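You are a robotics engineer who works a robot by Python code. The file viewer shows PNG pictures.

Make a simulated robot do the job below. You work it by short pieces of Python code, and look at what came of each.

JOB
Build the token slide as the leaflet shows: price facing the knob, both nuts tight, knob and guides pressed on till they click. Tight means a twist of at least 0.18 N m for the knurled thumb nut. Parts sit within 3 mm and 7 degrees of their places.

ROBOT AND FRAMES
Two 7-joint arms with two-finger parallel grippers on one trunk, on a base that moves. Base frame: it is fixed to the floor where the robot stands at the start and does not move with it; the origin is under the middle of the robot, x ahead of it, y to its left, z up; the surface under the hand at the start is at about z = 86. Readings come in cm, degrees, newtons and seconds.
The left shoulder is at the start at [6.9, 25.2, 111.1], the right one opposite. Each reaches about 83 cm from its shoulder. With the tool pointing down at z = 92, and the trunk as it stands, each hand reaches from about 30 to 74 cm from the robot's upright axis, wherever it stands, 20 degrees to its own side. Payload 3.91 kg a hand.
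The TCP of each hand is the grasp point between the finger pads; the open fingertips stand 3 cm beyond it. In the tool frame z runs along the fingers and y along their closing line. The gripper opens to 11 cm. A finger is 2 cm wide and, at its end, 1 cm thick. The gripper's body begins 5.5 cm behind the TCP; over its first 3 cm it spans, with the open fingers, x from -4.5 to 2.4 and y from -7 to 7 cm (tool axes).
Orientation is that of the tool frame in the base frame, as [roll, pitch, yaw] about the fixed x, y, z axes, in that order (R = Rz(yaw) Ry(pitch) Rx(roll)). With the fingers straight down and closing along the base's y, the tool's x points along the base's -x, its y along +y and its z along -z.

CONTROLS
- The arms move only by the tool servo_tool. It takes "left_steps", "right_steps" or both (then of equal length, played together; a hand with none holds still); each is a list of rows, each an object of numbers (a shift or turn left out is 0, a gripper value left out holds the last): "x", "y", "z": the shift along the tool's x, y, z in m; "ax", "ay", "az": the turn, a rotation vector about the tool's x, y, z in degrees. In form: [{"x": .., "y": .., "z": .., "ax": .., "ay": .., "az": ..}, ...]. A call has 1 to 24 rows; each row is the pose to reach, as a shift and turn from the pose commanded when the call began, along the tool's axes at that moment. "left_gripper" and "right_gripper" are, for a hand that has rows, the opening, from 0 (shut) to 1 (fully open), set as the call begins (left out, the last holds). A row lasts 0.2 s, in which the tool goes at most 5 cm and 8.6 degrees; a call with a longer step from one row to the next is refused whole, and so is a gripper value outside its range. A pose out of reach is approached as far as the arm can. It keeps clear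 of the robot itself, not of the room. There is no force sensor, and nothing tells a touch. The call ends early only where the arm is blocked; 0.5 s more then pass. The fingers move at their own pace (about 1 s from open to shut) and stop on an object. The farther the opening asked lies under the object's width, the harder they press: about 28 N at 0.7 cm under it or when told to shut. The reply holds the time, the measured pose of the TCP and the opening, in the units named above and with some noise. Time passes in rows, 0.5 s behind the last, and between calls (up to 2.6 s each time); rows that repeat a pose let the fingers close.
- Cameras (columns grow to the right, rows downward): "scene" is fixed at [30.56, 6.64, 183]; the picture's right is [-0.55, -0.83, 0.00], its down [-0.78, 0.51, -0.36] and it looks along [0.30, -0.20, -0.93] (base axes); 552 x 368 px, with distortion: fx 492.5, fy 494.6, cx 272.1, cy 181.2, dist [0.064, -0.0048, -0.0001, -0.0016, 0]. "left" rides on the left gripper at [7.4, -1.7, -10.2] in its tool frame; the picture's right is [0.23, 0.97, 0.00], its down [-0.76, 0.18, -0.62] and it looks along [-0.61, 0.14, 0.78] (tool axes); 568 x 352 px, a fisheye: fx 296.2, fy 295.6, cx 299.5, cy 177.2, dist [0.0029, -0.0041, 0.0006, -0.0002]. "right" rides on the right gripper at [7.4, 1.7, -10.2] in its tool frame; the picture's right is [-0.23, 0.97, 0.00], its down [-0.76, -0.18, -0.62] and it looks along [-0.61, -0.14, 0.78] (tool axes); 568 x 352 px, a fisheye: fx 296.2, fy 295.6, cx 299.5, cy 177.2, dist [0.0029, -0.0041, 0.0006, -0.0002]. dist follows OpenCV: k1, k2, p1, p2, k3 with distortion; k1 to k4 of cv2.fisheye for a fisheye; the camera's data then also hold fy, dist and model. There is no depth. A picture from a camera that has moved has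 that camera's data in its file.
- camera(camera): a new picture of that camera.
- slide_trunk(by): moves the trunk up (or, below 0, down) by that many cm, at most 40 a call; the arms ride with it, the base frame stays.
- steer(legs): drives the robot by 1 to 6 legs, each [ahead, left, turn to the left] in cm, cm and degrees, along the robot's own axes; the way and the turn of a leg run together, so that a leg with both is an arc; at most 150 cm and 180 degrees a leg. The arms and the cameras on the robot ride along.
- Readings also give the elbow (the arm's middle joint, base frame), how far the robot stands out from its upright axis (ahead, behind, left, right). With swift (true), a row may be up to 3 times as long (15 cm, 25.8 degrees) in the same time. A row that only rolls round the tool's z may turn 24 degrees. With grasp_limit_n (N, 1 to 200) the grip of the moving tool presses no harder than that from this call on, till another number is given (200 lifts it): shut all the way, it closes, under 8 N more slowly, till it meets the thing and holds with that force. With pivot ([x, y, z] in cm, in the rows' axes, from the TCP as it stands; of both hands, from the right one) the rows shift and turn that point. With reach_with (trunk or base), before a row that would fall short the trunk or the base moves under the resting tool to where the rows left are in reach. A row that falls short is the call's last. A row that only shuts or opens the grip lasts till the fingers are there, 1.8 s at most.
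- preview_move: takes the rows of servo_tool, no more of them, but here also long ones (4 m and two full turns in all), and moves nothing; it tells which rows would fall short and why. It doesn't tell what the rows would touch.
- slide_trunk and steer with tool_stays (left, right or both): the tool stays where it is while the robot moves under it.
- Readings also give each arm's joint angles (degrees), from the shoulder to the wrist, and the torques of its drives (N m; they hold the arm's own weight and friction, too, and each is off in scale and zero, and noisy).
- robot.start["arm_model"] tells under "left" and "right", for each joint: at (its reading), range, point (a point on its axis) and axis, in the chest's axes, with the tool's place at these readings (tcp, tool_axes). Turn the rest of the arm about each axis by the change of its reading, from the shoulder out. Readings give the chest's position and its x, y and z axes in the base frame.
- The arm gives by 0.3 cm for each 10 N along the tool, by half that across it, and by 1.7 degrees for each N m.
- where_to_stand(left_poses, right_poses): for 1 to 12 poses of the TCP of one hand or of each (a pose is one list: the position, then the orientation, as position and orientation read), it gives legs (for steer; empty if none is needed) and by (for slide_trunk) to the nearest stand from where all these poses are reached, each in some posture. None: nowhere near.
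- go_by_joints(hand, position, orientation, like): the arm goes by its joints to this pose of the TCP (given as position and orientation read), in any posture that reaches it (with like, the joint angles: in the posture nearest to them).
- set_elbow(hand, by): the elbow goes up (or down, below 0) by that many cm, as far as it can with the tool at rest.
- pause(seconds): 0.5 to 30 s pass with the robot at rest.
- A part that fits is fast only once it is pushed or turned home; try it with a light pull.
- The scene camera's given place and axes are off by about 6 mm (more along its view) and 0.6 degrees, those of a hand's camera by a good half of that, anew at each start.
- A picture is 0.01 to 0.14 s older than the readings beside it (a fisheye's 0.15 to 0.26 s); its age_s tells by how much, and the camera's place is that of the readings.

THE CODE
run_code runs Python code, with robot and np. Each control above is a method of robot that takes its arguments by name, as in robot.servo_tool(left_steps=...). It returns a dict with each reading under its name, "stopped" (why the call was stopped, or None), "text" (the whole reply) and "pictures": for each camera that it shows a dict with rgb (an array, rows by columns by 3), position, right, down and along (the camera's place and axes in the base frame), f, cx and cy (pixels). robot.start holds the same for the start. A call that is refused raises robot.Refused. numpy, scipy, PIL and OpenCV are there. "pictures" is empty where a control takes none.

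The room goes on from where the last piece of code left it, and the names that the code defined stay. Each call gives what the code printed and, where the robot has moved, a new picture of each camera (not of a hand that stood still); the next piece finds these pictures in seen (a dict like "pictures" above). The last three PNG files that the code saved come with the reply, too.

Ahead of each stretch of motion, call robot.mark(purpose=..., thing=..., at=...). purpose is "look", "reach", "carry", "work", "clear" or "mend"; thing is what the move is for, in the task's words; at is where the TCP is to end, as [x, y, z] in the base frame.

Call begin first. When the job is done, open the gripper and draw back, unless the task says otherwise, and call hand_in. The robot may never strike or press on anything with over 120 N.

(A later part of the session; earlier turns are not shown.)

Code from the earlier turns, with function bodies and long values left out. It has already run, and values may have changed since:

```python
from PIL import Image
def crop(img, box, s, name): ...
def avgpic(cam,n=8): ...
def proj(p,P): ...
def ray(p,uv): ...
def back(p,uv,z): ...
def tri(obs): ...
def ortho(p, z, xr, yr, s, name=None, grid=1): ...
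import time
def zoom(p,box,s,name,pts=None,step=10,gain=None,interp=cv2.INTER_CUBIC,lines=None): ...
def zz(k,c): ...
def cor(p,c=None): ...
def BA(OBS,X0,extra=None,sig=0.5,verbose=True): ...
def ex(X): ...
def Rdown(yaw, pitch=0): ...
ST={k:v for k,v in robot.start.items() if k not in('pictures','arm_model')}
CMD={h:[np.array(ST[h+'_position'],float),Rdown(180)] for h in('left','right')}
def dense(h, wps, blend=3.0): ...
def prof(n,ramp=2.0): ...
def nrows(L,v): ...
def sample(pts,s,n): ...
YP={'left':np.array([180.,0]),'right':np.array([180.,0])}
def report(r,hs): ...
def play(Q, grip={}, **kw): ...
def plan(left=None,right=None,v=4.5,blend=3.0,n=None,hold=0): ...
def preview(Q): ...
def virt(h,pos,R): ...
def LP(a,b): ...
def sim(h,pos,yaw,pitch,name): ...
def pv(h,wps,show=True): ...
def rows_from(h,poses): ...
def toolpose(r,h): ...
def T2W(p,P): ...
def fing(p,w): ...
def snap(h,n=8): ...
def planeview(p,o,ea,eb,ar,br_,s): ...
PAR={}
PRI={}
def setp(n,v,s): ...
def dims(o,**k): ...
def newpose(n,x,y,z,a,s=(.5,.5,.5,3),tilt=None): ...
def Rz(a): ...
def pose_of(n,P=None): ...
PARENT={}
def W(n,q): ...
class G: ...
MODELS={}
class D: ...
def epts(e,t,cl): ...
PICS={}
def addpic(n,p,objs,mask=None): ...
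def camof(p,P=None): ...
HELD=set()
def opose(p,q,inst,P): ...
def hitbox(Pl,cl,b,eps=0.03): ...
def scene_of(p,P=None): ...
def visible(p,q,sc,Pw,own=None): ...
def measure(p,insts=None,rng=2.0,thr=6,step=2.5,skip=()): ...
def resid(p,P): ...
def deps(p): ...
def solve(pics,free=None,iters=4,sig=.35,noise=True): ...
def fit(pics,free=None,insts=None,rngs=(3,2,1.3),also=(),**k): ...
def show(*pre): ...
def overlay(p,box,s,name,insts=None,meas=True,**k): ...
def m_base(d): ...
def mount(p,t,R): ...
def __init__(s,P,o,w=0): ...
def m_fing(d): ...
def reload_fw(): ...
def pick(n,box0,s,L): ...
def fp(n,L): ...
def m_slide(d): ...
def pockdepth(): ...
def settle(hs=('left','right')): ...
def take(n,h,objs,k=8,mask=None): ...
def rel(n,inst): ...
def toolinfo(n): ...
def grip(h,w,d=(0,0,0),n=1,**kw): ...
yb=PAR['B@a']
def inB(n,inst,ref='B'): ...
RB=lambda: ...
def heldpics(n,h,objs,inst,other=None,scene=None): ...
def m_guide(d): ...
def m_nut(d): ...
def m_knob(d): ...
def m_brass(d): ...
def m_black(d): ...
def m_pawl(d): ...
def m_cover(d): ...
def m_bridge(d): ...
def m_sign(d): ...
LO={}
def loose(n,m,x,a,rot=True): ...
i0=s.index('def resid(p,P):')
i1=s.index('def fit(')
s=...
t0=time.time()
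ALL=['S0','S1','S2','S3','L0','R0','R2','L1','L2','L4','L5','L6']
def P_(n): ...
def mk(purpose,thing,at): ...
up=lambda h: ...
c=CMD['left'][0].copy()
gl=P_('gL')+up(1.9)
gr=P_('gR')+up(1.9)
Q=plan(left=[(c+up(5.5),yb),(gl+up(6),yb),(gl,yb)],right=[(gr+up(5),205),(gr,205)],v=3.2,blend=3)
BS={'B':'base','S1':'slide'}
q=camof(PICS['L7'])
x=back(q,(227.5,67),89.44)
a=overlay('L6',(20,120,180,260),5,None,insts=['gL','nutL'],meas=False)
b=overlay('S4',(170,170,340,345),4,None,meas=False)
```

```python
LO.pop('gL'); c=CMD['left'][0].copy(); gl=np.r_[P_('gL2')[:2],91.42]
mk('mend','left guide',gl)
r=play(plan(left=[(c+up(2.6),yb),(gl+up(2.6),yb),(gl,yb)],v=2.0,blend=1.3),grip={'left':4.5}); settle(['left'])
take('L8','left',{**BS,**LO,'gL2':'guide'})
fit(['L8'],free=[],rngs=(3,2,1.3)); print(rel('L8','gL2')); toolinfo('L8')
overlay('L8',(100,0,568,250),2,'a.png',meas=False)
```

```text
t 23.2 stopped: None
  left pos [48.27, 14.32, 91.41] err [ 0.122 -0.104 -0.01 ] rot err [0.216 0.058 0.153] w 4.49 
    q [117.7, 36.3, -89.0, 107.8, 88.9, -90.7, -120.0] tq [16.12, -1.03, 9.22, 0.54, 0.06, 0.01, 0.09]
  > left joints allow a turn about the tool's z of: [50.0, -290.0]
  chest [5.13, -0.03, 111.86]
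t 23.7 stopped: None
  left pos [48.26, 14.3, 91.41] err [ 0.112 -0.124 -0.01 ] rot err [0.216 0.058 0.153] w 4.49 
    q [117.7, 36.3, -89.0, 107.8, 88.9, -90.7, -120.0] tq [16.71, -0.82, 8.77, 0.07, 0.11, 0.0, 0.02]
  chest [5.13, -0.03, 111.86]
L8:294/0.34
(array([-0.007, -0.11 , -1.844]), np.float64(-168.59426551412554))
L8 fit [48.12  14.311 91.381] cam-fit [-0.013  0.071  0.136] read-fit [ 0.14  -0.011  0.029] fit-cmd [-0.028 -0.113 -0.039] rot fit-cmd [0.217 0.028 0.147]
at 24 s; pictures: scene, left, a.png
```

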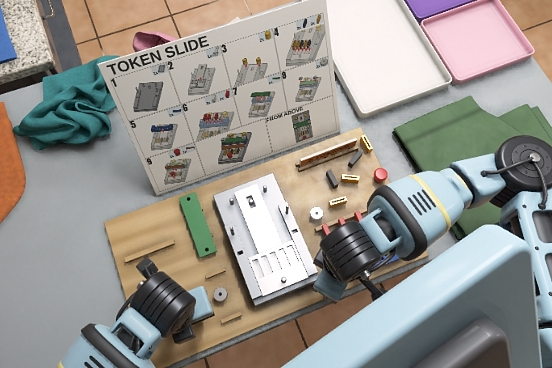

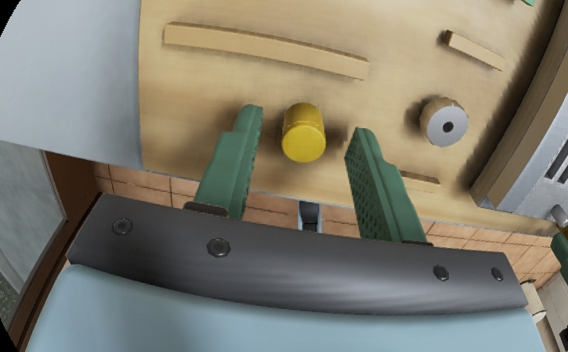

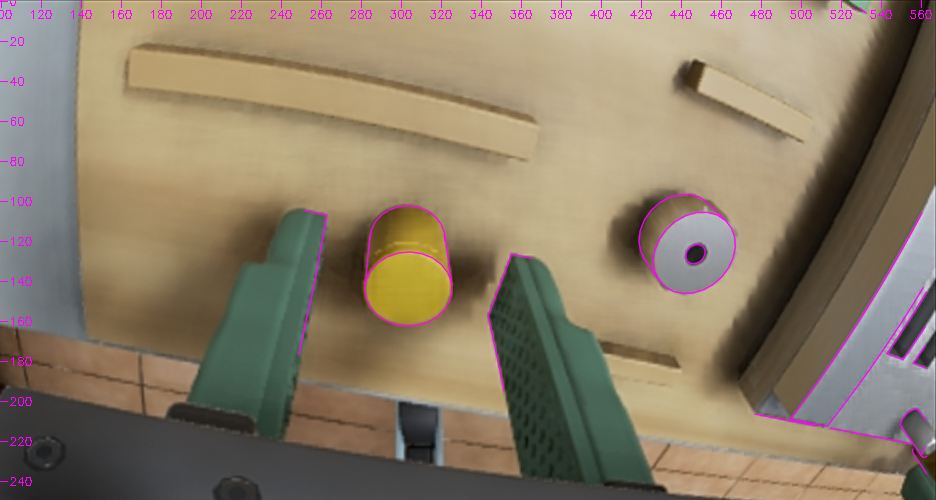

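```python
def here(h): return np.array([np.r_[CMD[h][0],YP[h]]])
mk('reach','guides',CMD['left'][0]); r=play({'left':here('left'),'right':here('right')},grip={'left':0,'right':0})
assert 1.6<r['left_gripper_width']<2.2 and 1.6<r['right_gripper_width']<2.2
c=CMD['left'][0].copy(); t=W('B',(1.5,3.62,2.2+.55+4.5))-[.1,-.08,0]
Q=plan(left=[(np.r_[c[:2],100.3],yb),(np.r_[t[:2],100.3],yb),(t,yb)],v=3.6,blend=4); preview(Q)
mk('carry','left guide',t-up(2.75)); r=play(Q); settle(['left'])
newpose('GH',0,0,-1.9,0,(.2,.05,.1,0),tilt=1.5); HELD.add('GH')
heldpics('L9','left',{**BS,'GH':'guide'},'GH')
fit(['L9'],free=['GH@'],rngs=(3,2,1.3)); show('GH@'); print(inB('L9','GH')); toolinfo('L9')
overlay('L9',(100,0,568,250),3,'a.png')
```

```text
t 24.5 stopped: None
  left pos [48.28, 14.33, 91.44] err [ 0.132 -0.094  0.02 ] rot err [ 0.196 -0.04   0.053] w 1.98 
    q [117.7, 36.3, -88.9, 107.8, 88.9, -90.7, -120.0] tq [16.53, -1.0, 8.79, 0.44, 0.14, 0.05, 0.01]
  right pos [39.34, -12.76, 91.39] err [0.053 0.051 0.068] rot err [-0.084  0.181 -0.2  ] w 1.97 
    q [115.0, 37.9, -86.3, 125.4, -91.9, 92.8, -117.4] tq [15.28, -0.48, 7.46, -0.4, -0.23, 0.13, -0.13]
  > left joints allow a turn about the tool's z of: [50.0, -290.0]
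  > right joints allow a turn about the tool's z of: [290.0, -50.0]
  chest [5.13, -0.03, 111.86]
12 rows; left hand would fall short: row 11 (row 11: the arm would meet the robot's body; short by 0.7 cm and 0.0 degrees; another posture of the arm reaches the last pose; with reach_with the robot looks for a place from which the rows are in reach)
t 27.1 stopped: None
  left pos [62.85, -4.54, 97.45] err [-0.06  -0.081  1.439] rot err [0.216 0.058 0.053] w 1.98 
    q [123.8, -14.4, -86.4, 28.0, 89.9, -95.3, -148.9] tq [20.68, 0.47, 4.46, -0.03, -0.01, 0.08, 0.06]
  > left hand out of reach, approached as far as the arm can: row 11 (row 11: the arm would meet the robot's body; short by 0.5 cm and 0.0 degrees)
  > left joints allow a turn about the tool's z of: [20.0, 0.0]
  chest [5.1, 0.02, 111.9]
t 27.6 stopped: None
  left pos [62.85, -4.53, 97.47] err [-0.06  -0.071  1.459] rot err [ 0.196 -0.04   0.053] w 1.98 
    q [123.8, -14.3, -86.4, 28.2, 89.9, -95.3, -148.9] tq [20.95, 0.67, 4.52, -0.12, 0.1, -0.02, 0.02]
  chest [5.08, 0.01, 111.9]
L9:239/0.33
GH@ x=0.02(4) y=-0.01(2) z=-1.89(7) a=0.00(0) p=0.34(56) q=0.30(54)
(array([1.264, 3.682, 6.83 ]), array([   0.159,    0.266, -179.925]))
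L9 fit [62.808 -4.447 97.48 ] cam-fit [0.047 0.057 0.039] read-fit [ 0.042 -0.083 -0.01 ] fit-cmd [-0.102  0.011  1.469] rot fit-cmd [ 0.185 -0.007  0.067]
at 28 s; pictures: scene, right, left, a.png
```

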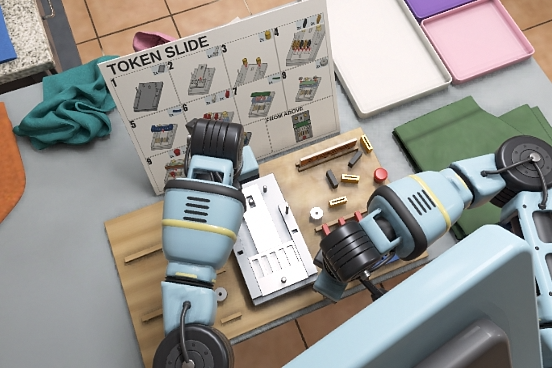

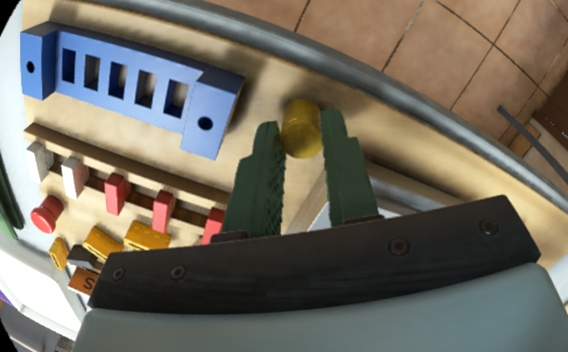

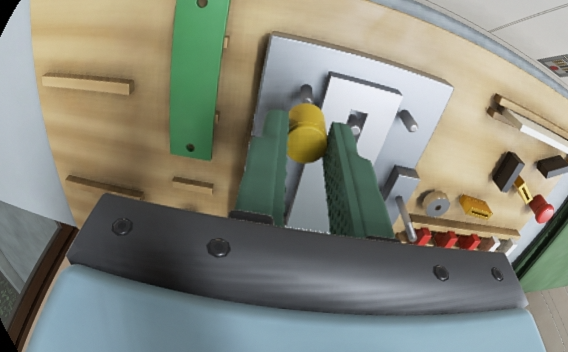

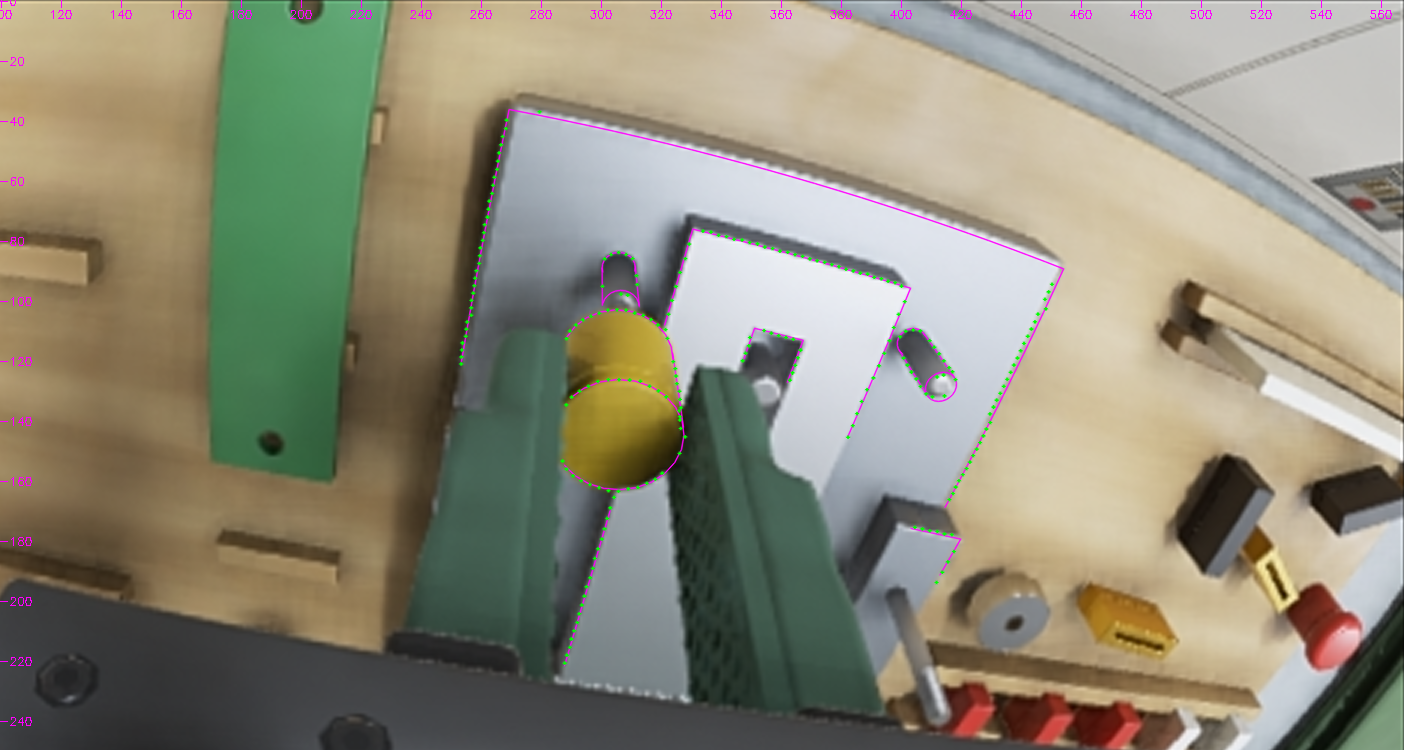

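```python
print(Q['left'][-3:]); print(ST['left_elbow'],ST['right_elbow'],ST['trunk travel left (down, up)'],ST['stands out'])
CMD['left'][0]=np.array([t[0],t[1],97.5])
c=CMD['left'][0]
for d in ([0,0,0],[0,0,-.5],[0,0,-1.5],[0,0,-5.2],[-.5,0,-5.2]): print(d,end=' '); pv('left',[(c+d,yb)])
for yw in (20,60,100,168): print(yw,end=' '); pv('left',[(c,yw),(c+[0,0,-5.2],yw)])
print(robot.where_to_stand(left_poses=[[63.1,-4.5,92.5,180,0,yb],[63.1,-4.5,97,180,0,yb]])['text'])
```

```text
[[ 62.541  -3.987  99.487 -11.553   0.   ]
 [ 62.91   -4.459  97.008 -11.553   0.   ]
 [ 62.91   -4.459  96.011 -11.553   0.   ]]
[38.3, 14.04, 113.69] [35.18, -43.61, 108.87] [-37.5, 13.9] [73.0, 30.0, 31.9, 49.6]
[0, 0, 0] every row is in reach
[0, 0, -0.5] every row is in reach
[0, 0, -1.5] every row is in reach
[0, 0, -5.2] every row is in reach
[-0.5, 0, -5.2] every row is in reach
20 every row is in reach
60 every row is in reach
100 every row is in reach
168 every row is in reach
legs: [[15.0, 0.0, 0.0]]
by: 0.0
at 28 s; pictures: scene
```

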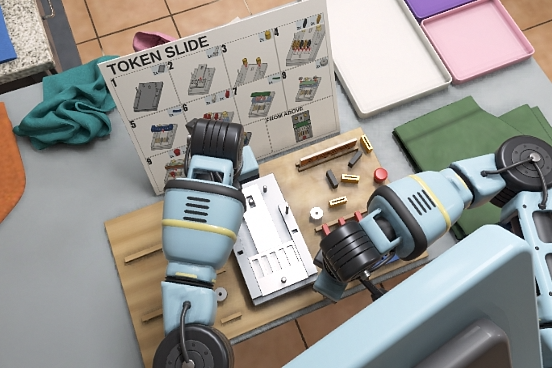

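```python
ALL+=['R6','L7','L9','S4']; fit(['R6','L7','L9','S4'],rngs=(1.3,),also=[a for a in ALL if a not in('R6','L7','L9','S4')]); show('GH@','B@','S1@','base.','guide.','left#','right#')
def go(Q,grip={},**kw):
    a={}
    for h,q in Q.items():
        idx=np.unique(np.linspace(0,len(q)-1,min(len(q),24)).round().astype(int)); a[h+'_steps']=rows_from(h,[(w[:3],Rdown(w[3],w[4])) for w in q[idx]])
    t=robot.preview_move(**a)['text']
    if 'every row is in reach' not in t: raise RuntimeError(t)
    r=play(Q,grip,**kw)
    if r['stopped'] or 'out of reach' in r['text']: raise RuntimeError('short: '+str(r['stopped']))
    return r
e=np.array([PAR['base.gu'],PAR['base.gv'],5.25])-inB('L9','GH')[0]; print(e)
c=CMD['left'][0]+RB()@e
go(plan(left=[(c,yb)],v=.8)); settle(['left'])
heldpics('L10','left',{**BS,'GH':'guide'},'GH')
fit(['L10'],free=['GH@'],rngs=(3,2,1.3),also=['L9']); show('GH@'); print(inB('L10','GH')); toolinfo('L10')
overlay('L10',(220,10,460,200),5,'a.png')
```

```text
R6:871/0.24 L7:379/0.26 L9:237/0.29 S4:707/0.21 S0:890/0.23 S1:392/0.19 S2:817/0.21 S3:575/0.21 L0:998/0.24 R0:1132/0.35 R2:880/0.29 L1:970/0.27 L2:536/0.31 L4:945/0.24 L5:860/0.24 L6:803/0.29
GH@ x=0.04(4) y=-0.01(2) z=-1.91(7) a=0.00(0) p=0.36(57) q=0.22(57)
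B@ x=60.81(2) y=-7.79(2) z=88.74(4) a=-11.54(4)
S1@ x=-0.04(2) y=-0.02(1) z=1.17(2) a=0.20(7)
base. un=-19.08(2) uf=4.52(2) hw=6.67(1) ri=4.71(1) rn=-17.97(2) rf=-2.83(2) rh=1.39(1) su=-8.99(2) sl=0.35(0) sv=5.69(1) sw=0.55(1) tu=-5.00(2) tv=5.69(1) th=5.82(2) tr=0.28(0) gu=1.49(2) gv=3.62(1) gh=2.25(2) gr=0.37(1) ch=1.55(4) cr=0.47(1)
guide. r=1.02(0) h=2.61(3)
left# 0=-0.34(1) 1=0.06(2) 2=0.45(3) 3=0.60(3) 4=0.11(3) 5=0.17(3)
right# 0=-0.04(1) 1=-0.04(2) 2=0.26(3) 3=-0.14(6) 4=-0.12(5) 5=-0.25(4)
[ 0.237 -0.067 -1.578]
t 29.0 stopped: None
  left pos [63.04, -4.39, 95.89] err [-0.088  0.181 -0.032] rot err [0.118 0.078 0.053] w 1.98 
    q [122.3, -14.8, -86.6, 27.3, 89.1, -94.1, -149.4] tq [21.13, -0.32, 4.19, 0.21, 0.03, 0.09, 0.02]
  > left joints allow a turn about the tool's z of: [20.0, 0.0]
  chest [5.09, 0.02, 111.9]
t 29.5 stopped: None
  left pos [63.03, -4.41, 95.91] err [-0.098  0.161 -0.012] rot err [0.216 0.058 0.053] w 1.98 
    q [122.4, -14.8, -86.6, 27.3, 89.1, -94.1, -149.4] tq [21.48, -0.14, 4.34, -0.06, 0.12, -0.05, 0.04]
  chest [5.08, 0.01, 111.9]
L10:223/0.27 L9:237/0.29
GH@ x=0.04(3) y=-0.01(2) z=-1.92(6) a=0.00(0) p=0.41(42) q=0.28(40)
(array([1.423, 3.673, 5.34 ]), array([   0.266,    0.201, -179.918]))
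L10 fit [62.985 -4.495 96.001] cam-fit [0.046 0.254 0.061] read-fit [ 0.045  0.085 -0.091] fit-cmd [-0.143  0.076  0.079] rot fit-cmd [0.156 0.053 0.09 ]
at 30 s; pictures: scene, left, a.png
```

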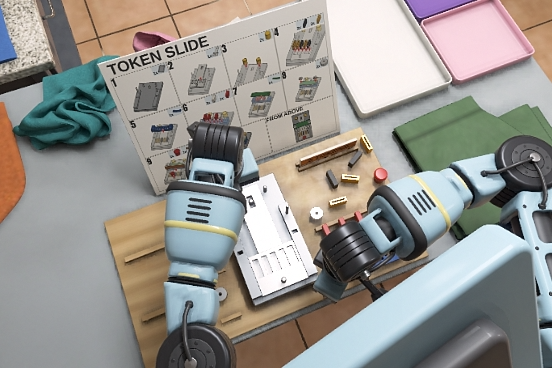

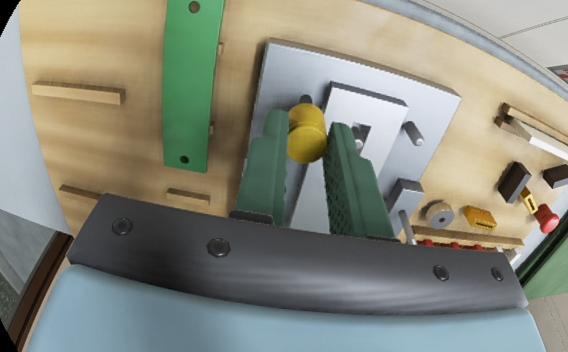

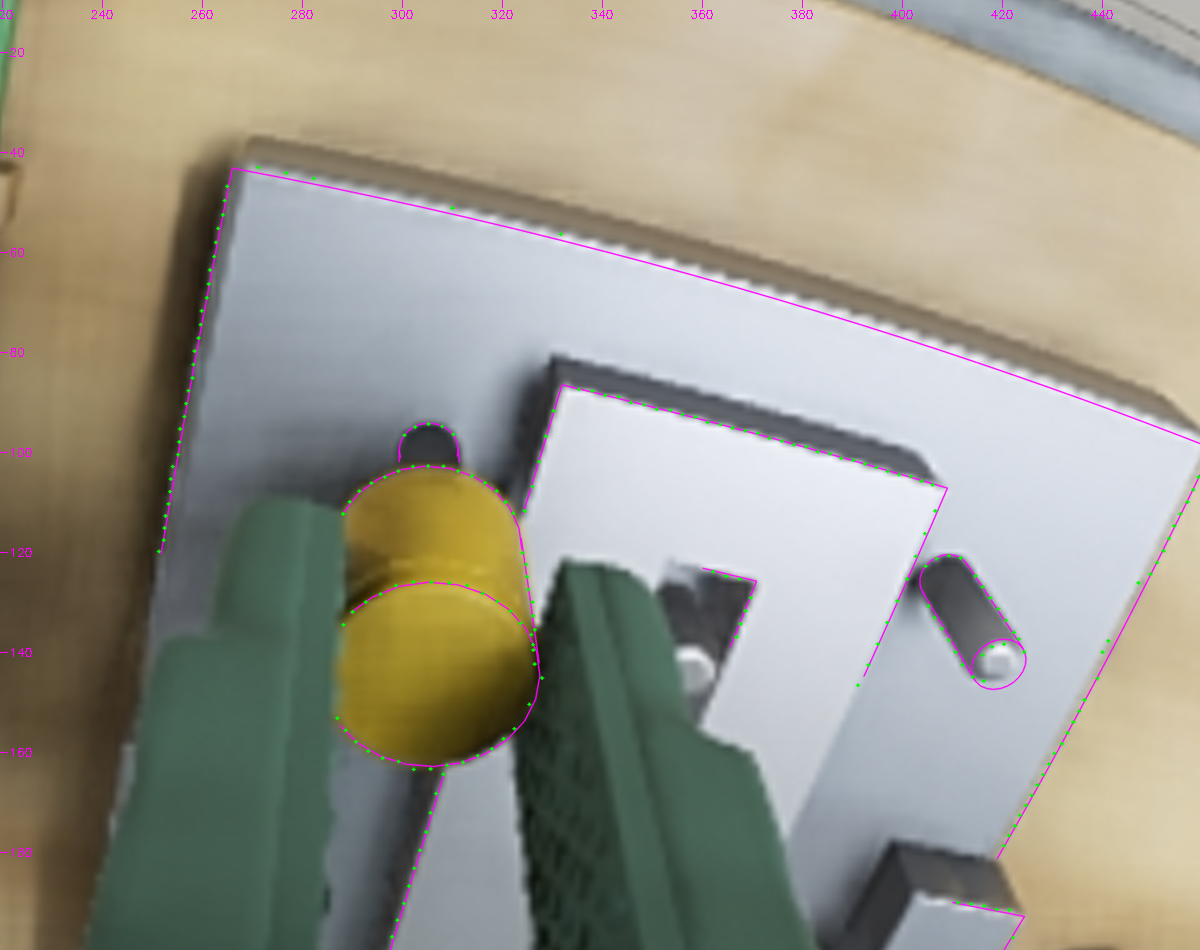

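```python
s=open('fw.py').read().replace("enumerate([.04]*3+[.05]*3)","enumerate([.065]*3+[.06]*3)"); open('fw.py','w').write(s); reload_fw()
for n in PRI:
    if '~' in n: PRI[n]=(PRI[n][0],.065 if int(n[-1])<3 else .06)
solve(['L9','L10'],free=['GH@']); e=np.array([PAR['base.gu'],PAR['base.gv'],3.9])-inB('L10','GH')[0]; print(e)
def zerr(h): return ST[h+'_position'][2]-CMD[h][0][2]
c=CMD['left'][0]+RB()@e
mk('work','left guide',c-up(1.3))
go({'left':np.array([np.r_[c+up(1.2),yb,0],np.r_[c+up(.6),yb,0],np.r_[c,yb,0]])})
if zerr('left')<.3:
    go(plan(left=[(c-up(1.4),yb)],v=.6)); settle(['left'])
heldpics('L11','left',{**BS,'GH':'guide'},'GH')
fit(['L11'],free=[],rngs=(3,2,1.3)); print(inB('L11','GH')); toolinfo('L11')
overlay('L11',(220,10,460,200),4,'a.png',meas=False)
```

```text
[ 0.072 -0.046 -1.431]
t 30.5 stopped: None
  left pos [63.1, -4.56, 94.63] err [-0.089  0.071  0.138] rot err [ 0.196 -0.04   0.153] w 1.98 
    q [121.0, -14.9, -86.8, 27.3, 88.3, -93.0, -149.3] tq [19.57, -0.41, 4.32, 0.45, 0.37, 0.13, 0.05]
  > left joints allow a turn about the tool's z of: [20.0, -320.0]
  chest [5.08, 0.01, 111.9]
t 31.7 stopped: None
  left pos [63.05, -4.54, 93.35] err [-0.139  0.091  0.258] rot err [ 0.45  -0.295  0.254] w 1.98 
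    q [119.8, -14.8, -87.0, 27.5, 87.4, -92.0, -149.1] tq [16.95, -1.77, 3.98, 0.72, 0.74, -0.21, 0.02]
  > left joints allow a turn about the tool's z of: [20.0, -320.0]
  chest [5.06, 0.03, 111.91]
t 32.2 stopped: None
  left pos [63.05, -4.54, 93.35] err [-0.139  0.091  0.258] rot err [ 0.45  -0.295  0.254] w 1.98 
    q [119.8, -14.8, -87.0, 27.5, 87.4, -92.0, -149.1] tq [16.29, -1.94, 3.92, 0.53, 0.7, -0.24, -0.04]
  chest [5.06, 0.03, 111.9]
L11:213/0.34
(array([1.528, 3.613, 2.784]), array([  -0.01 ,    0.451, -179.858]))
L11 fit [63.066 -4.582 93.445] cam-fit [0.017 0.022 0.075] read-fit [-0.016  0.042 -0.095] fit-cmd [-0.123  0.049  0.354] rot fit-cmd [ 0.377 -0.246  0.151]
at 32 s; pictures: scene, left, a.png
```

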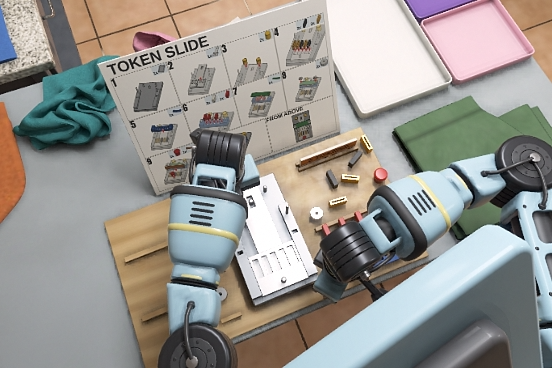

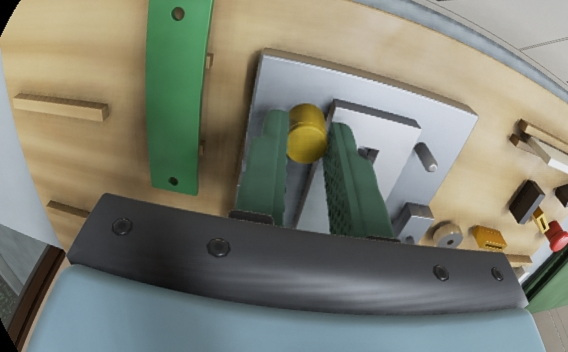

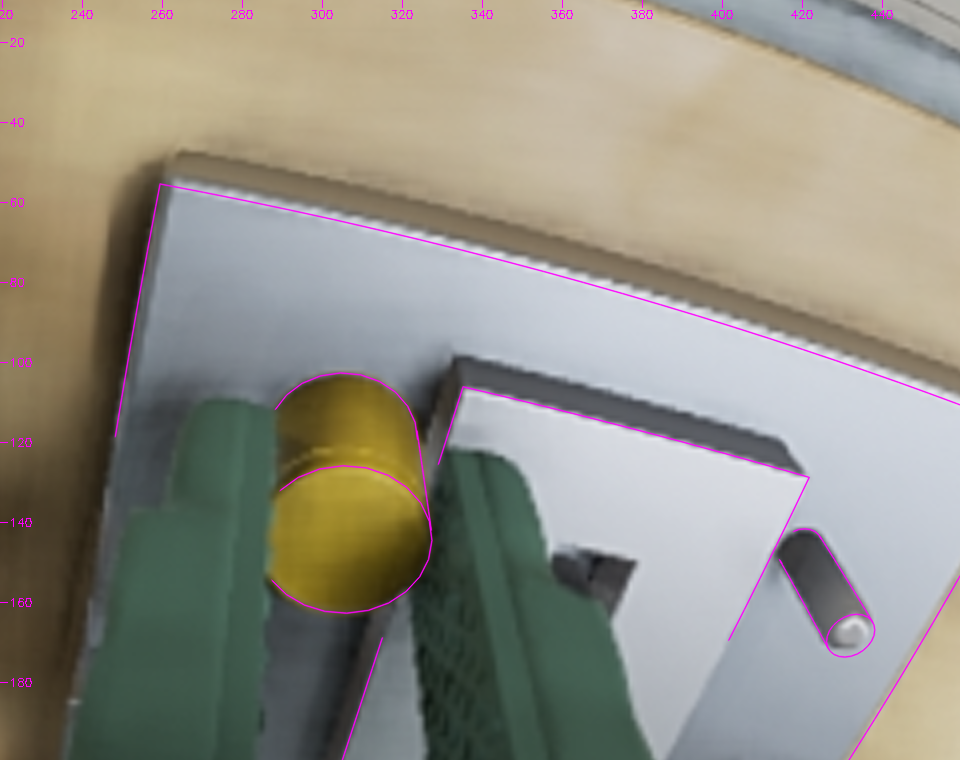

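```python
c=CMD['left'][0].copy()
r=go(plan(left=[(c-up(.7),yb)],v=.3)); settle(['left'])
heldpics('L12','left',{**BS,'GH2':'guide'},'GH2'); newpose('GH2',.04,0,-1.9,0,(.2,.05,.15,0),tilt=1.5); HELD.add('GH2')
fit(['L12'],free=['GH2@'],rngs=(3,2,1.3)); print(inB('L12','GH2')); toolinfo('L12'); show('GH2@')
Image.fromarray(np.hstack([overlay(n,(250,70,370,190),7,None,meas=False) for n in('L11','L12')])).save('a.png')
```

```text
t 33.1 stopped: None
  left pos [63.04, -4.55, 93.34] err [-0.149  0.081  0.948] rot err [ 0.332 -0.374  0.154] w 1.98 
    q [119.7, -14.8, -86.9, 27.4, 87.2, -91.8, -149.1] tq [9.64, -1.79, 2.28, 1.14, 0.78, -0.14, -0.01]
  > left joints allow a turn about the tool's z of: [20.0, -320.0]
  chest [5.1, 0.06, 111.91]
t 33.6 stopped: None
  left pos [63.04, -4.55, 93.34] err [-0.149  0.081  0.948] rot err [ 0.332 -0.374  0.154] w 1.98 
    q [119.7, -14.8, -86.8, 27.5, 87.2, -91.8, -149.1] tq [10.17, -2.17, 1.78, 0.86, 0.83, -0.16, -0.06]
  chest [5.1, 0.06, 111.9]
L12:211/0.32
(array([1.518, 3.603, 2.774]), array([  -0.227,    0.142, -179.833]))
L12 fit [63.056 -4.587 93.433] cam-fit [-0.033  0.126  0.117] read-fit [-0.016  0.037 -0.093] fit-cmd [-0.133  0.044  1.041] rot fit-cmd [ 0.253 -0.37   0.175]
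GH2@ x=0.05(5) y=-0.01(2) z=-1.92(8) a=0.00(0) p=0.09(58) q=-0.17(56)
at 34 s; pictures: scene, a.png
```

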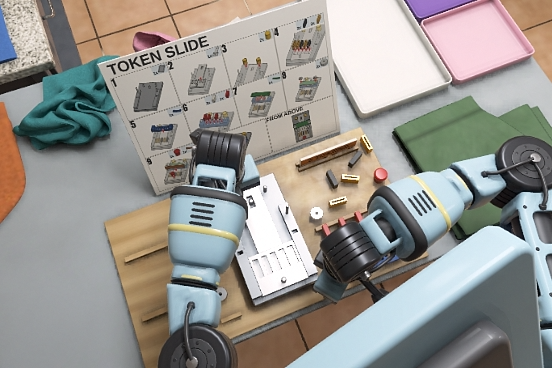

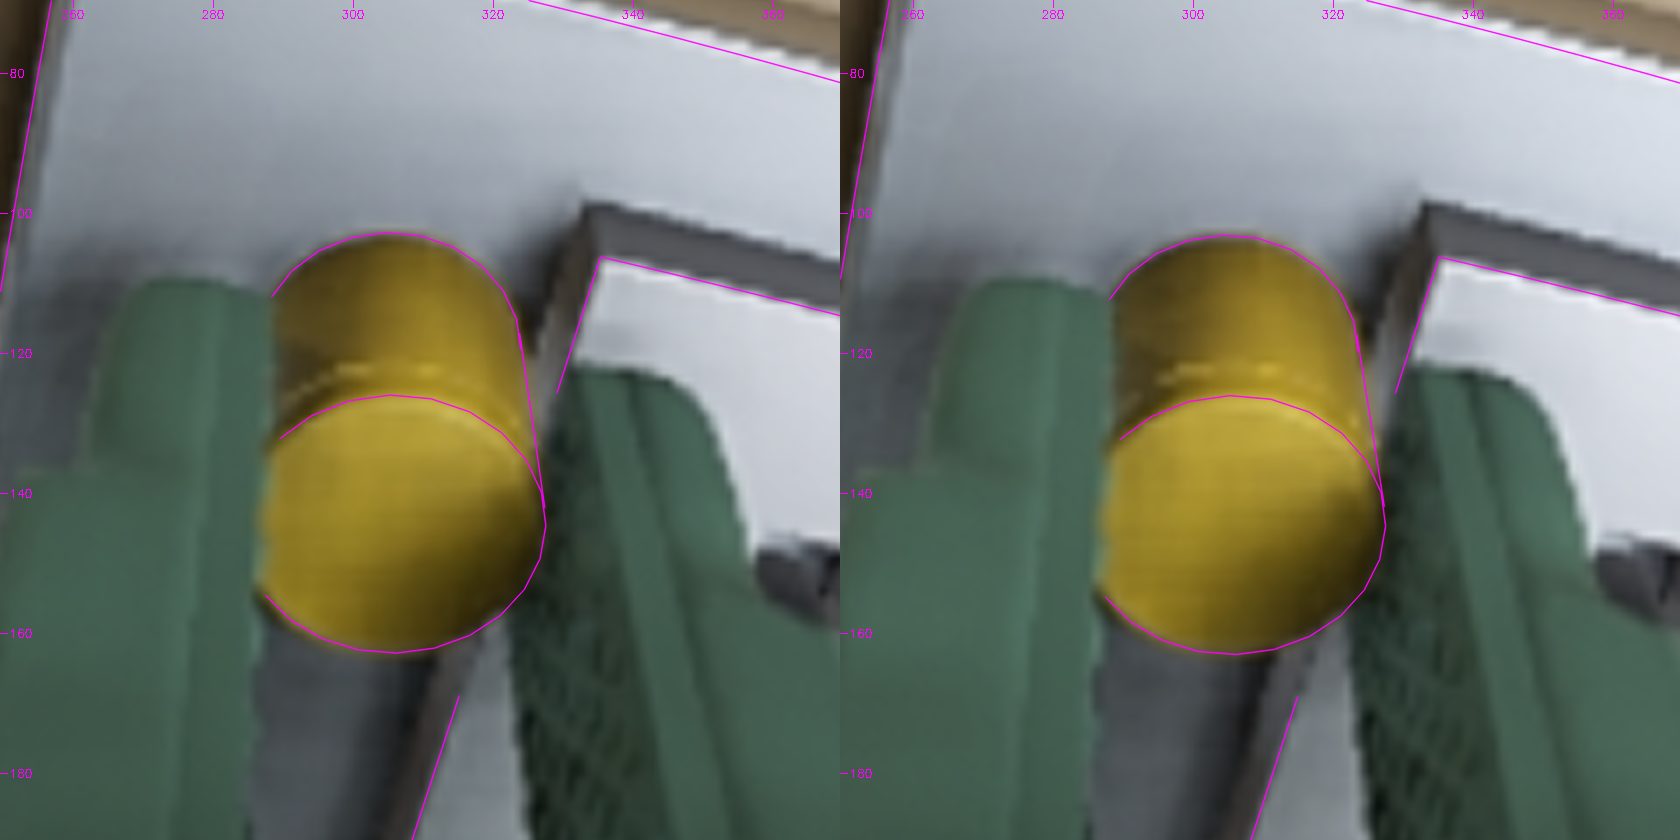

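```python
c=CMD['left'][0].copy()
r=go(plan(left=[(c+up(.9),yb)],v=.5),grip={'left':0},grasp_limit_n=4)
r=go(plan(left=[(c+up(1.6),yb)],v=.25),grip={'left':0}); settle(['left'])
newpose('GL',1.5,3.62,2.7,0,(.05,.05,.5,0)); PARENT['GL']='B'
take('L13','left',{**BS,'GL':'guide'})['objs'].pop('F')
fit(['L13'],free=['GL@'],rngs=(3,2,1.3)); show('GL@'); toolinfo('L13')
Image.fromarray(np.hstack([overlay(n,(250,70,370,190),6,None,meas=False) for n in('L12','L13')])).save('a.png')
```

```text
t 34.4 stopped: None
  left pos [63.03, -4.59, 93.15] err [-0.159  0.041 -0.142] rot err [-0.02  -0.098  0.153] w 2.04 
    q [119.4, -14.0, -86.6, 29.2, 87.2, -91.8, -148.3] tq [23.43, -1.65, 5.82, 1.16, 0.53, 0.0, 0.0]
  > left joints allow a turn about the tool's z of: [20.0, -320.0]
  chest [5.29, -0.0, 111.91]
t 35.7 stopped: None
  left pos [63.12, -4.65, 94.0] err [-0.069 -0.019  0.008] rot err [-0.098  0.02   0.153] w 2.04 
    q [120.2, -14.9, -86.1, 27.2, 87.4, -92.6, -149.3] tq [22.71, -0.74, 4.88, 1.01, 0.08, 0.5, -0.02]
  > left joints allow a turn about the tool's z of: [20.0, 0.0]
  chest [5.09, -0.04, 111.85]
t 36.2 stopped: None
  left pos [63.1, -4.65, 94.03] err [-0.089 -0.019  0.038] rot err [-0.236 -0.156  0.152] w 2.04 
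    q [120.2, -14.4, -86.1, 28.1, 87.3, -92.5, -148.9] tq [20.72, -0.61, 4.59, 0.25, 0.14, 0.13, -0.02]
  chest [5.1, -0.05, 111.85]
L13:180/0.36
GL@ x=1.56(4) y=3.57(2) z=2.84(9) a=0.00(0)
L13 fit [63.07  -4.602 94.033] cam-fit [-0.066  0.103  0.006] read-fit [ 0.03  -0.048 -0.003] fit-cmd [-0.119  0.029  0.042] rot fit-cmd [-0.232 -0.149  0.127]
at 36 s; pictures: scene, left, a.png
```

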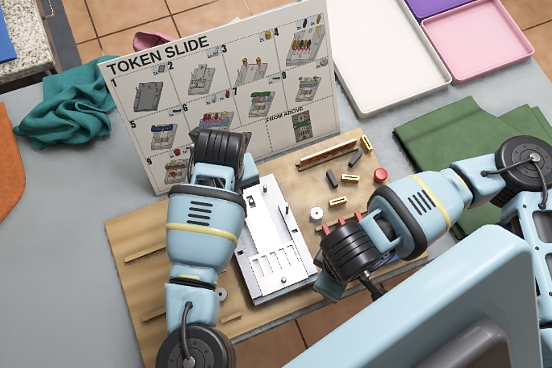

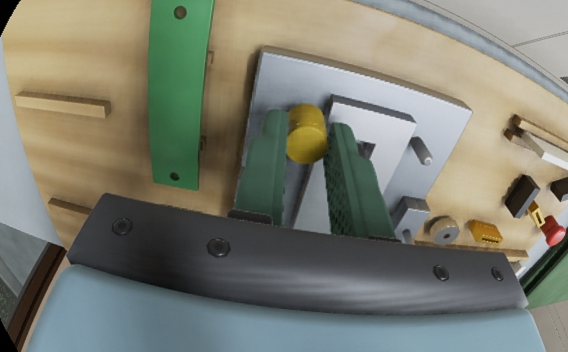

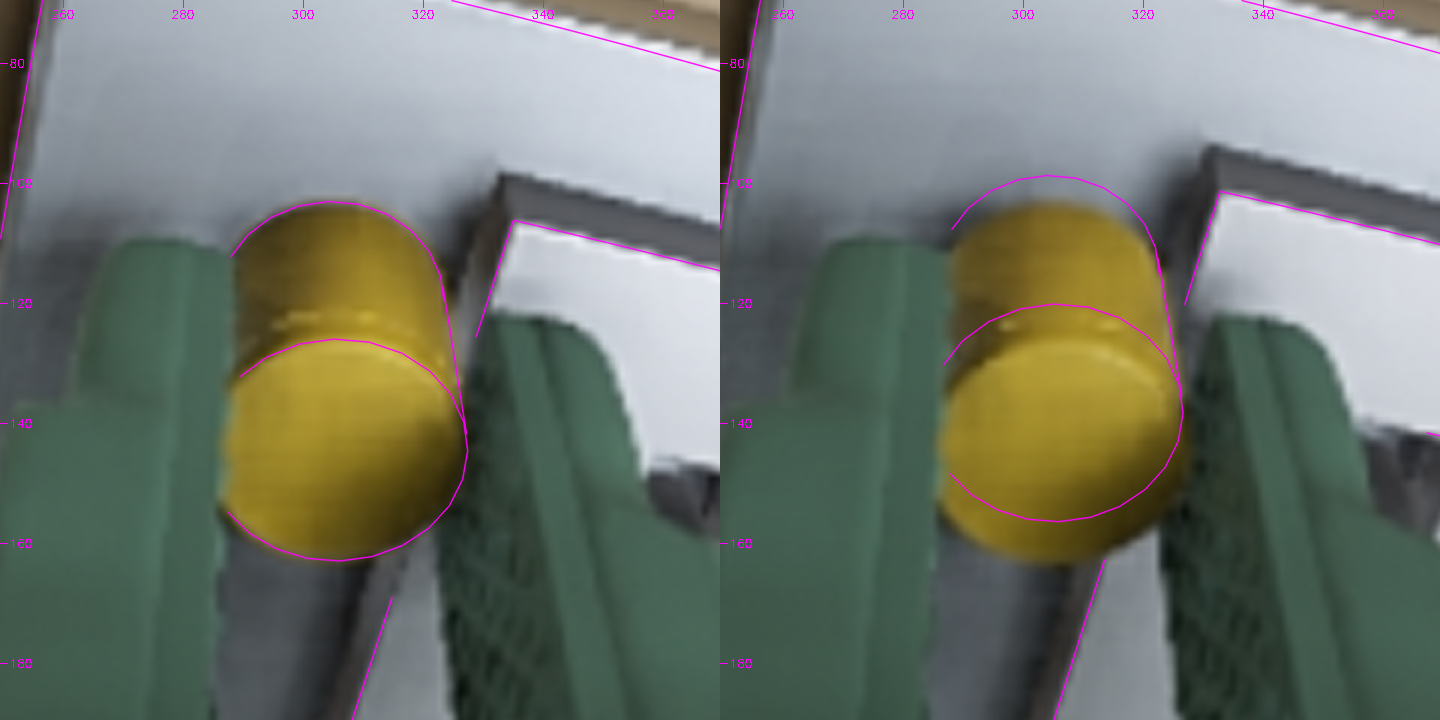

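```python
c=CMD['left'][0].copy()
r=go({'left':np.array([np.r_[c[:2],z,yb,0] for z in(94.0,93.9,93.5,93.1,92.8,92.5,92.4)])},grip={'left':0},grasp_limit_n=200)
if ST['left_position'][2]>93.23:
    r=go({'left':np.array([np.r_[c[:2],z,yb,0] for z in(92.2,92.0,91.9)])})
settle(['left'])
heldpics('L14','left',{**BS,'GH2':'guide'},'GH2')
fit(['L14'],free=['GH2@'],rngs=(3,2,1.3)); print(inB('L14','GH2')); toolinfo('L14'); show('GH2@')
Image.fromarray(np.hstack([overlay(n,(250,70,370,190),6,None,meas=False) for n in('L12','L14')])).save('a.png')
```

```text
t 38.1 stopped: None
  left pos [63.11, -4.48, 93.34] err [-0.079  0.151  0.94 ] rot err [-0.158 -0.274  0.152] w 2.01 
    q [117.5, -15.0, -80.1, 27.2, 80.3, -93.3, -149.6] tq [11.84, -1.9, 2.43, 0.24, 0.08, 0.78, -0.05]
  > left joints allow a turn about the tool's z of: [20.0, -320.0]
  chest [5.04, -0.01, 112.12]
t 39.0 stopped: None
  left pos [63.06, -4.66, 93.05] err [-0.129 -0.029  1.15 ] rot err [-0.335 -0.647  0.251] w 1.99 
    q [117.2, -14.3, -80.1, 28.7, 80.0, -92.9, -148.8] tq [7.85, -1.18, 1.49, 0.48, 0.33, 0.12, -0.08]
  > left joints allow a turn about the tool's z of: [20.0, -320.0]
  chest [5.02, -0.01, 112.12]
t 39.5 stopped: None
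  left pos [63.06, -4.66, 93.04] err [-0.129 -0.029  1.14 ] rot err [-0.335 -0.646  0.151] w 1.98 
    q [117.2, -14.3, -80.1, 28.7, 80.0, -92.9, -148.8] tq [8.24, -1.06, 1.29, 0.6, 0.32, 0.19, 0.03]
  chest [5.01, -0.02, 112.11]
L14:197/0.35
(array([1.451, 3.584, 2.621]), array([   0.476,    0.108, -179.878]))
L14 fit [63.034 -4.563 93.156] cam-fit [-0.124  0.116  0.01 ] read-fit [ 0.026 -0.097 -0.116] fit-cmd [-0.155  0.068  1.256] rot fit-cmd [-0.288 -0.638  0.132]
GH2@ x=0.10(6) y=0.02(2) z=-1.80(10) a=0.00(0) p=0.32(82) q=-0.57(112)
at 39 s; pictures: scene, left, a.png
```

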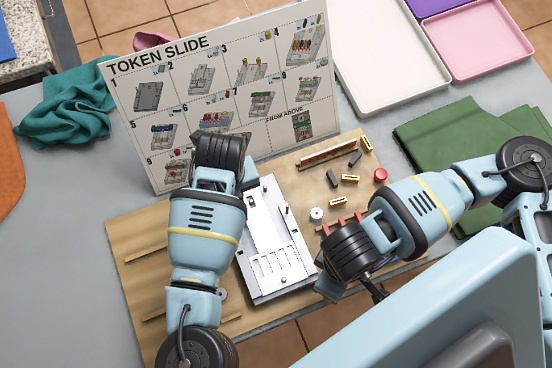

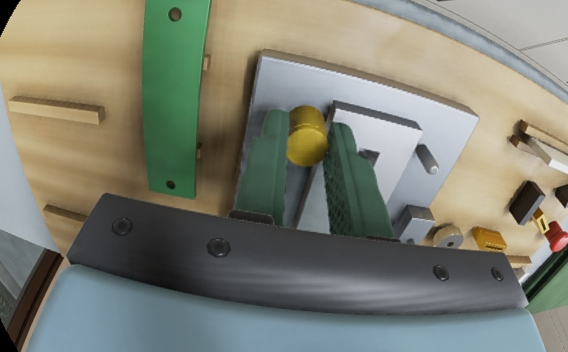

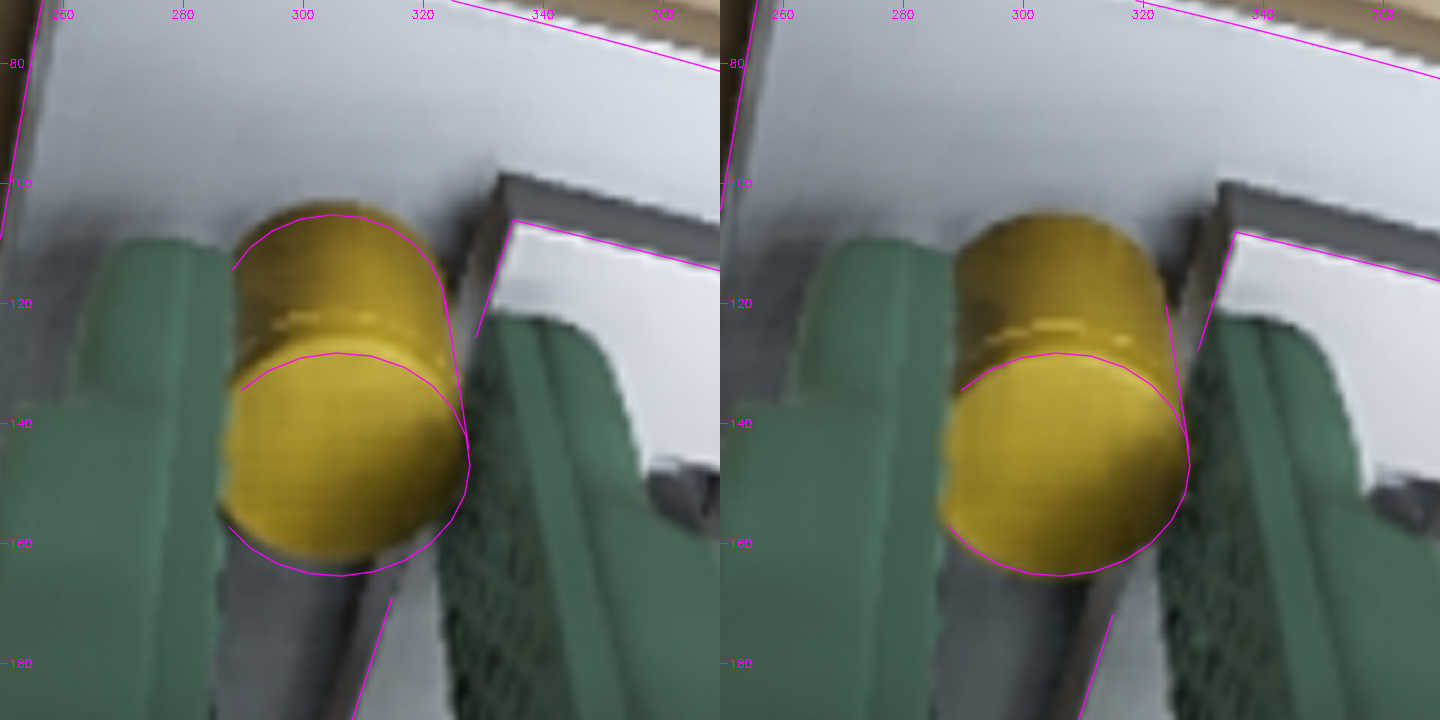

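```python
N=['L11','L12','L13','L14']
for n in N:
    p=PICS[n]
    for k in('GH','GH2','GL'): p['objs'].pop(k,None); p['M'].pop(k,None)
    newpose('G'+n,1.5,3.62,2.75 if n!='L13' else 3.35,0,(.02,.03,.5,0)); PARENT['G'+n]='B'; p['objs']['G'+n]='guide'
fit(N,free=['GL1'],rngs=(3,2,1.3)); show(*['G'+n+'@' for n in N])
for n in N: toolinfo(n); print(rel(n,'G'+n))
# plate thickness
def m_base(d):
    g=G(); g.box('pl',d.un,d.uf,-d.hw,d.hw,-d.pt,0,skip='rl',bot='')
    for s,k in((1,'L'),(-1,'R')):
        v0,v1=sorted((s*d.ri,s*d.hw)); g.box('rail'+k,d.rn,d.rf,v0,v1,0,d.rh)
        g.line('foot'+k,(d.rn,s*d.ri,0),(d.rf,s*d.ri,0)); g.line('side'+k,(d.rf,s*d.hw,0),(d.uf,s*d.hw,0))
        g.rect('sh'+k,d.su-d.sl,d.su+d.sl,s*d.sv-d.sw,s*d.sv+d.sw,d.rh)
        g.cyl('stud'+k,d.tu,s*d.tv,d.rh,d.th,d.tr,bot=True); g.cyl('gp'+k,d.gu,s*d.gv,0,d.gh-.15,d.gr,top=False,bot=True); g.circ('gt'+k,d.gu,s*d.gv,d.gh,d.gr2)
    g.cyl('cp',0,0,0,d.ch,d.cr,bot=True); return g
MODELS['base']=m_base; setp('base.pt',1.85,.3); setp('base.gr2',.27,.1)
fit(ALL,insts=['B'],rngs=(2,1.3)); show('base.','B@','gR@','gL@','guide.')
Image.fromarray(np.hstack([overlay('L10',(380,100,450,170),10,None,meas=False),overlay('L7',(420,100,490,170),10,None,meas=False)])).save('a.png')
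```

```text
L11:213/0.33 L12:211/0.31 L13:215/0.35 L14:210/0.31
GL11@ x=1.51(2) y=3.61(1) z=2.74(4) a=0.00(0)
GL12@ x=1.50(2) y=3.61(1) z=2.74(4) a=0.00(0)
GL13@ x=1.52(2) y=3.57(1) z=3.37(4) a=0.00(0)
GL14@ x=1.51(2) y=3.60(1) z=2.71(4) a=0.00(0)
L11 fit [63.063 -4.582 93.444] cam-fit [0.019 0.021 0.077] read-fit [-0.013  0.042 -0.094] fit-cmd [-0.126  0.049  0.352] rot fit-cmd [ 0.378 -0.242  0.157]
(array([ 0.06 , -0.002, -1.964]), np.float64(179.85025352137964))
L12 fit [63.055 -4.586 93.433] cam-fit [-0.032  0.125  0.117] read-fit [-0.015  0.036 -0.093] fit-cmd [-0.134  0.045  1.041] rot fit-cmd [ 0.253 -0.367  0.179]
(array([ 0.061, -0.012, -1.954]), np.float64(179.82851254540253))
L13 fit [63.068 -4.599 94.032] cam-fit [-0.064  0.1    0.007] read-fit [ 0.032 -0.051 -0.002] fit-cmd [-0.121  0.032  0.041] rot fit-cmd [-0.23  -0.149  0.137]
(array([ 0.058,  0.005, -1.922]), np.float64(179.87112012597976))
L14 fit [63.033 -4.561 93.156] cam-fit [-0.123  0.115  0.011] read-fit [ 0.027 -0.099 -0.116] fit-cmd [-0.156  0.069  1.256] rot fit-cmd [-0.289 -0.635  0.137]
(array([ 0.042, -0.   , -1.705]), np.float64(179.8720632823706))
S0:927/0.25 S1:392/0.19 S2:883/0.24 S3:606/0.24 L0:1024/0.25 R0:1184/0.34 R2:936/0.31 L1:993/0.28 L2:559/0.30 L4:943/0.24 L5:859/0.24 L6:801/0.27 R6:894/0.24 L7:395/0.25 L9:323/0.36 S4:770/0.23
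base. un=-19.07(3) uf=4.57(2) hw=6.66(1) ri=4.71(1) rn=-17.97(3) rf=-2.83(2) rh=1.41(1) su=-8.99(2) sl=0.35(0) sv=5.69(1) sw=0.55(1) tu=-5.01(2) tv=5.69(1) th=5.83(2) tr=0.28(0) gu=1.48(2) gv=3.61(1) gh=2.22(2) gr=0.37(1) ch=1.57(4) cr=0.46(1) pt=1.58(2) gr2=0.27(1)
B@ x=60.82(3) y=-7.79(2) z=88.71(4) a=-11.55(5)
gR@ x=39.29(3) y=-12.82(2) z=89.41(5) a=0.00(0)
gL@ x=44.23(3) y=11.05(3) z=89.42(5) a=0.00(0)
guide. r=1.02(0) h=2.60(3)
at 39 s; pictures: a.png
```

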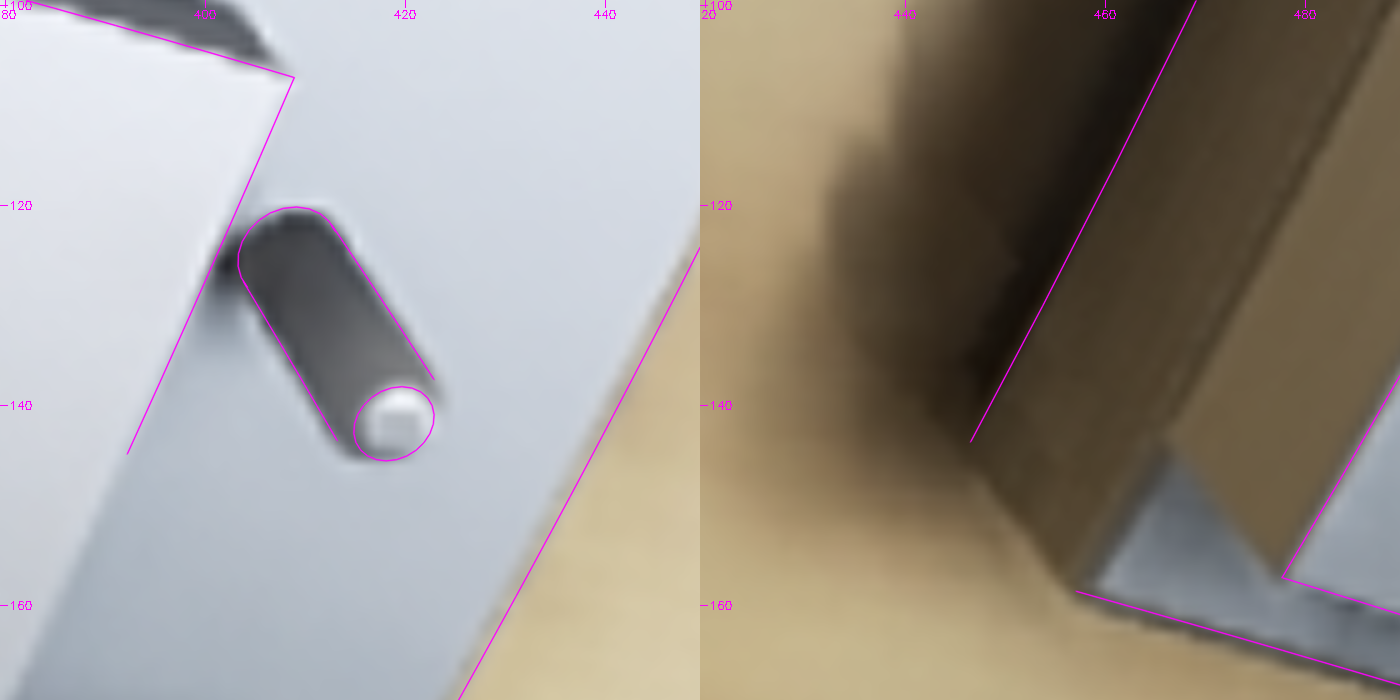

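```python
c=CMD['left'][0].copy()
r=go({'left':np.array([np.r_[c[:2],z,yb,0] for z in(92.5,93.05)])})
r=go({'left':np.array([np.r_[c[:2],z,yb,0] for z in(93.05,93.1,93.3,93.5,93.7,93.8)])},grip={'left':0},grasp_limit_n=3); settle(['left'])
n='L15'; newpose('G'+n,1.5,3.61,3.0,0,(.02,.03,.5,0)); PARENT['G'+n]='B'
take(n,'left',{**BS,'G'+n:'guide'})['objs'].pop('F')
fit([n],free=['G'+n],rngs=(5,3,2,1.3)); show('G'+n+'@'); toolinfo(n); print(rel(n,'G'+n))
Image.fromarray(np.hstack([overlay(n,(250,70,370,190),5,None,meas=False) for n in('L14','L15')])).save('a.png')
```

```text
t 40.0 stopped: None
  left pos [63.07, -4.66, 93.05] err [-0.119 -0.029  0.   ] rot err [-0.138 -0.176  0.253] w 1.98 
    q [117.2, -14.3, -79.9, 28.8, 79.9, -93.3, -148.7] tq [21.46, -0.8, 4.82, 0.57, -0.03, 0.16, -0.01]
  > left joints allow a turn about the tool's z of: [20.0, -320.0]
  chest [5.19, -0.04, 112.22]
t 41.7 stopped: None
  left pos [63.13, -4.61, 93.63] err [-0.059  0.021 -0.17 ] rot err [-0.118 -0.078  0.253] w 2.05 
    q [117.8, -14.5, -79.5, 28.4, 80.0, -93.9, -148.9] tq [23.03, -1.16, 4.76, 0.78, 0.11, -0.05, 0.01]
  > left joints allow a turn about the tool's z of: [20.0, -320.0]
  chest [5.21, -0.01, 112.09]
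t 42.2 stopped: None
  left pos [63.13, -4.61, 93.64] err [-0.059  0.021 -0.16 ] rot err [-0.118 -0.078  0.253] w 2.04 
    q [117.8, -14.5, -79.5, 28.4, 80.0, -93.9, -148.9] tq [22.09, -0.97, 4.69, 1.22, 0.05, -0.1, -0.02]
  chest [5.21, -0.01, 112.09]
L15:287/0.35
GL15@ x=1.50(2) y=3.61(1) z=2.79(4) a=0.00(0)
L15 fit [63.054 -4.581 93.746] cam-fit [-0.04   0.133  0.116] read-fit [ 0.076 -0.029 -0.106] fit-cmd [-0.135  0.05  -0.054] rot fit-cmd [-0.11  -0.127  0.22 ]
(array([ 0.052, -0.018, -2.246]), np.float64(179.78356110626177))
at 42 s; pictures: scene, left, a.png
```

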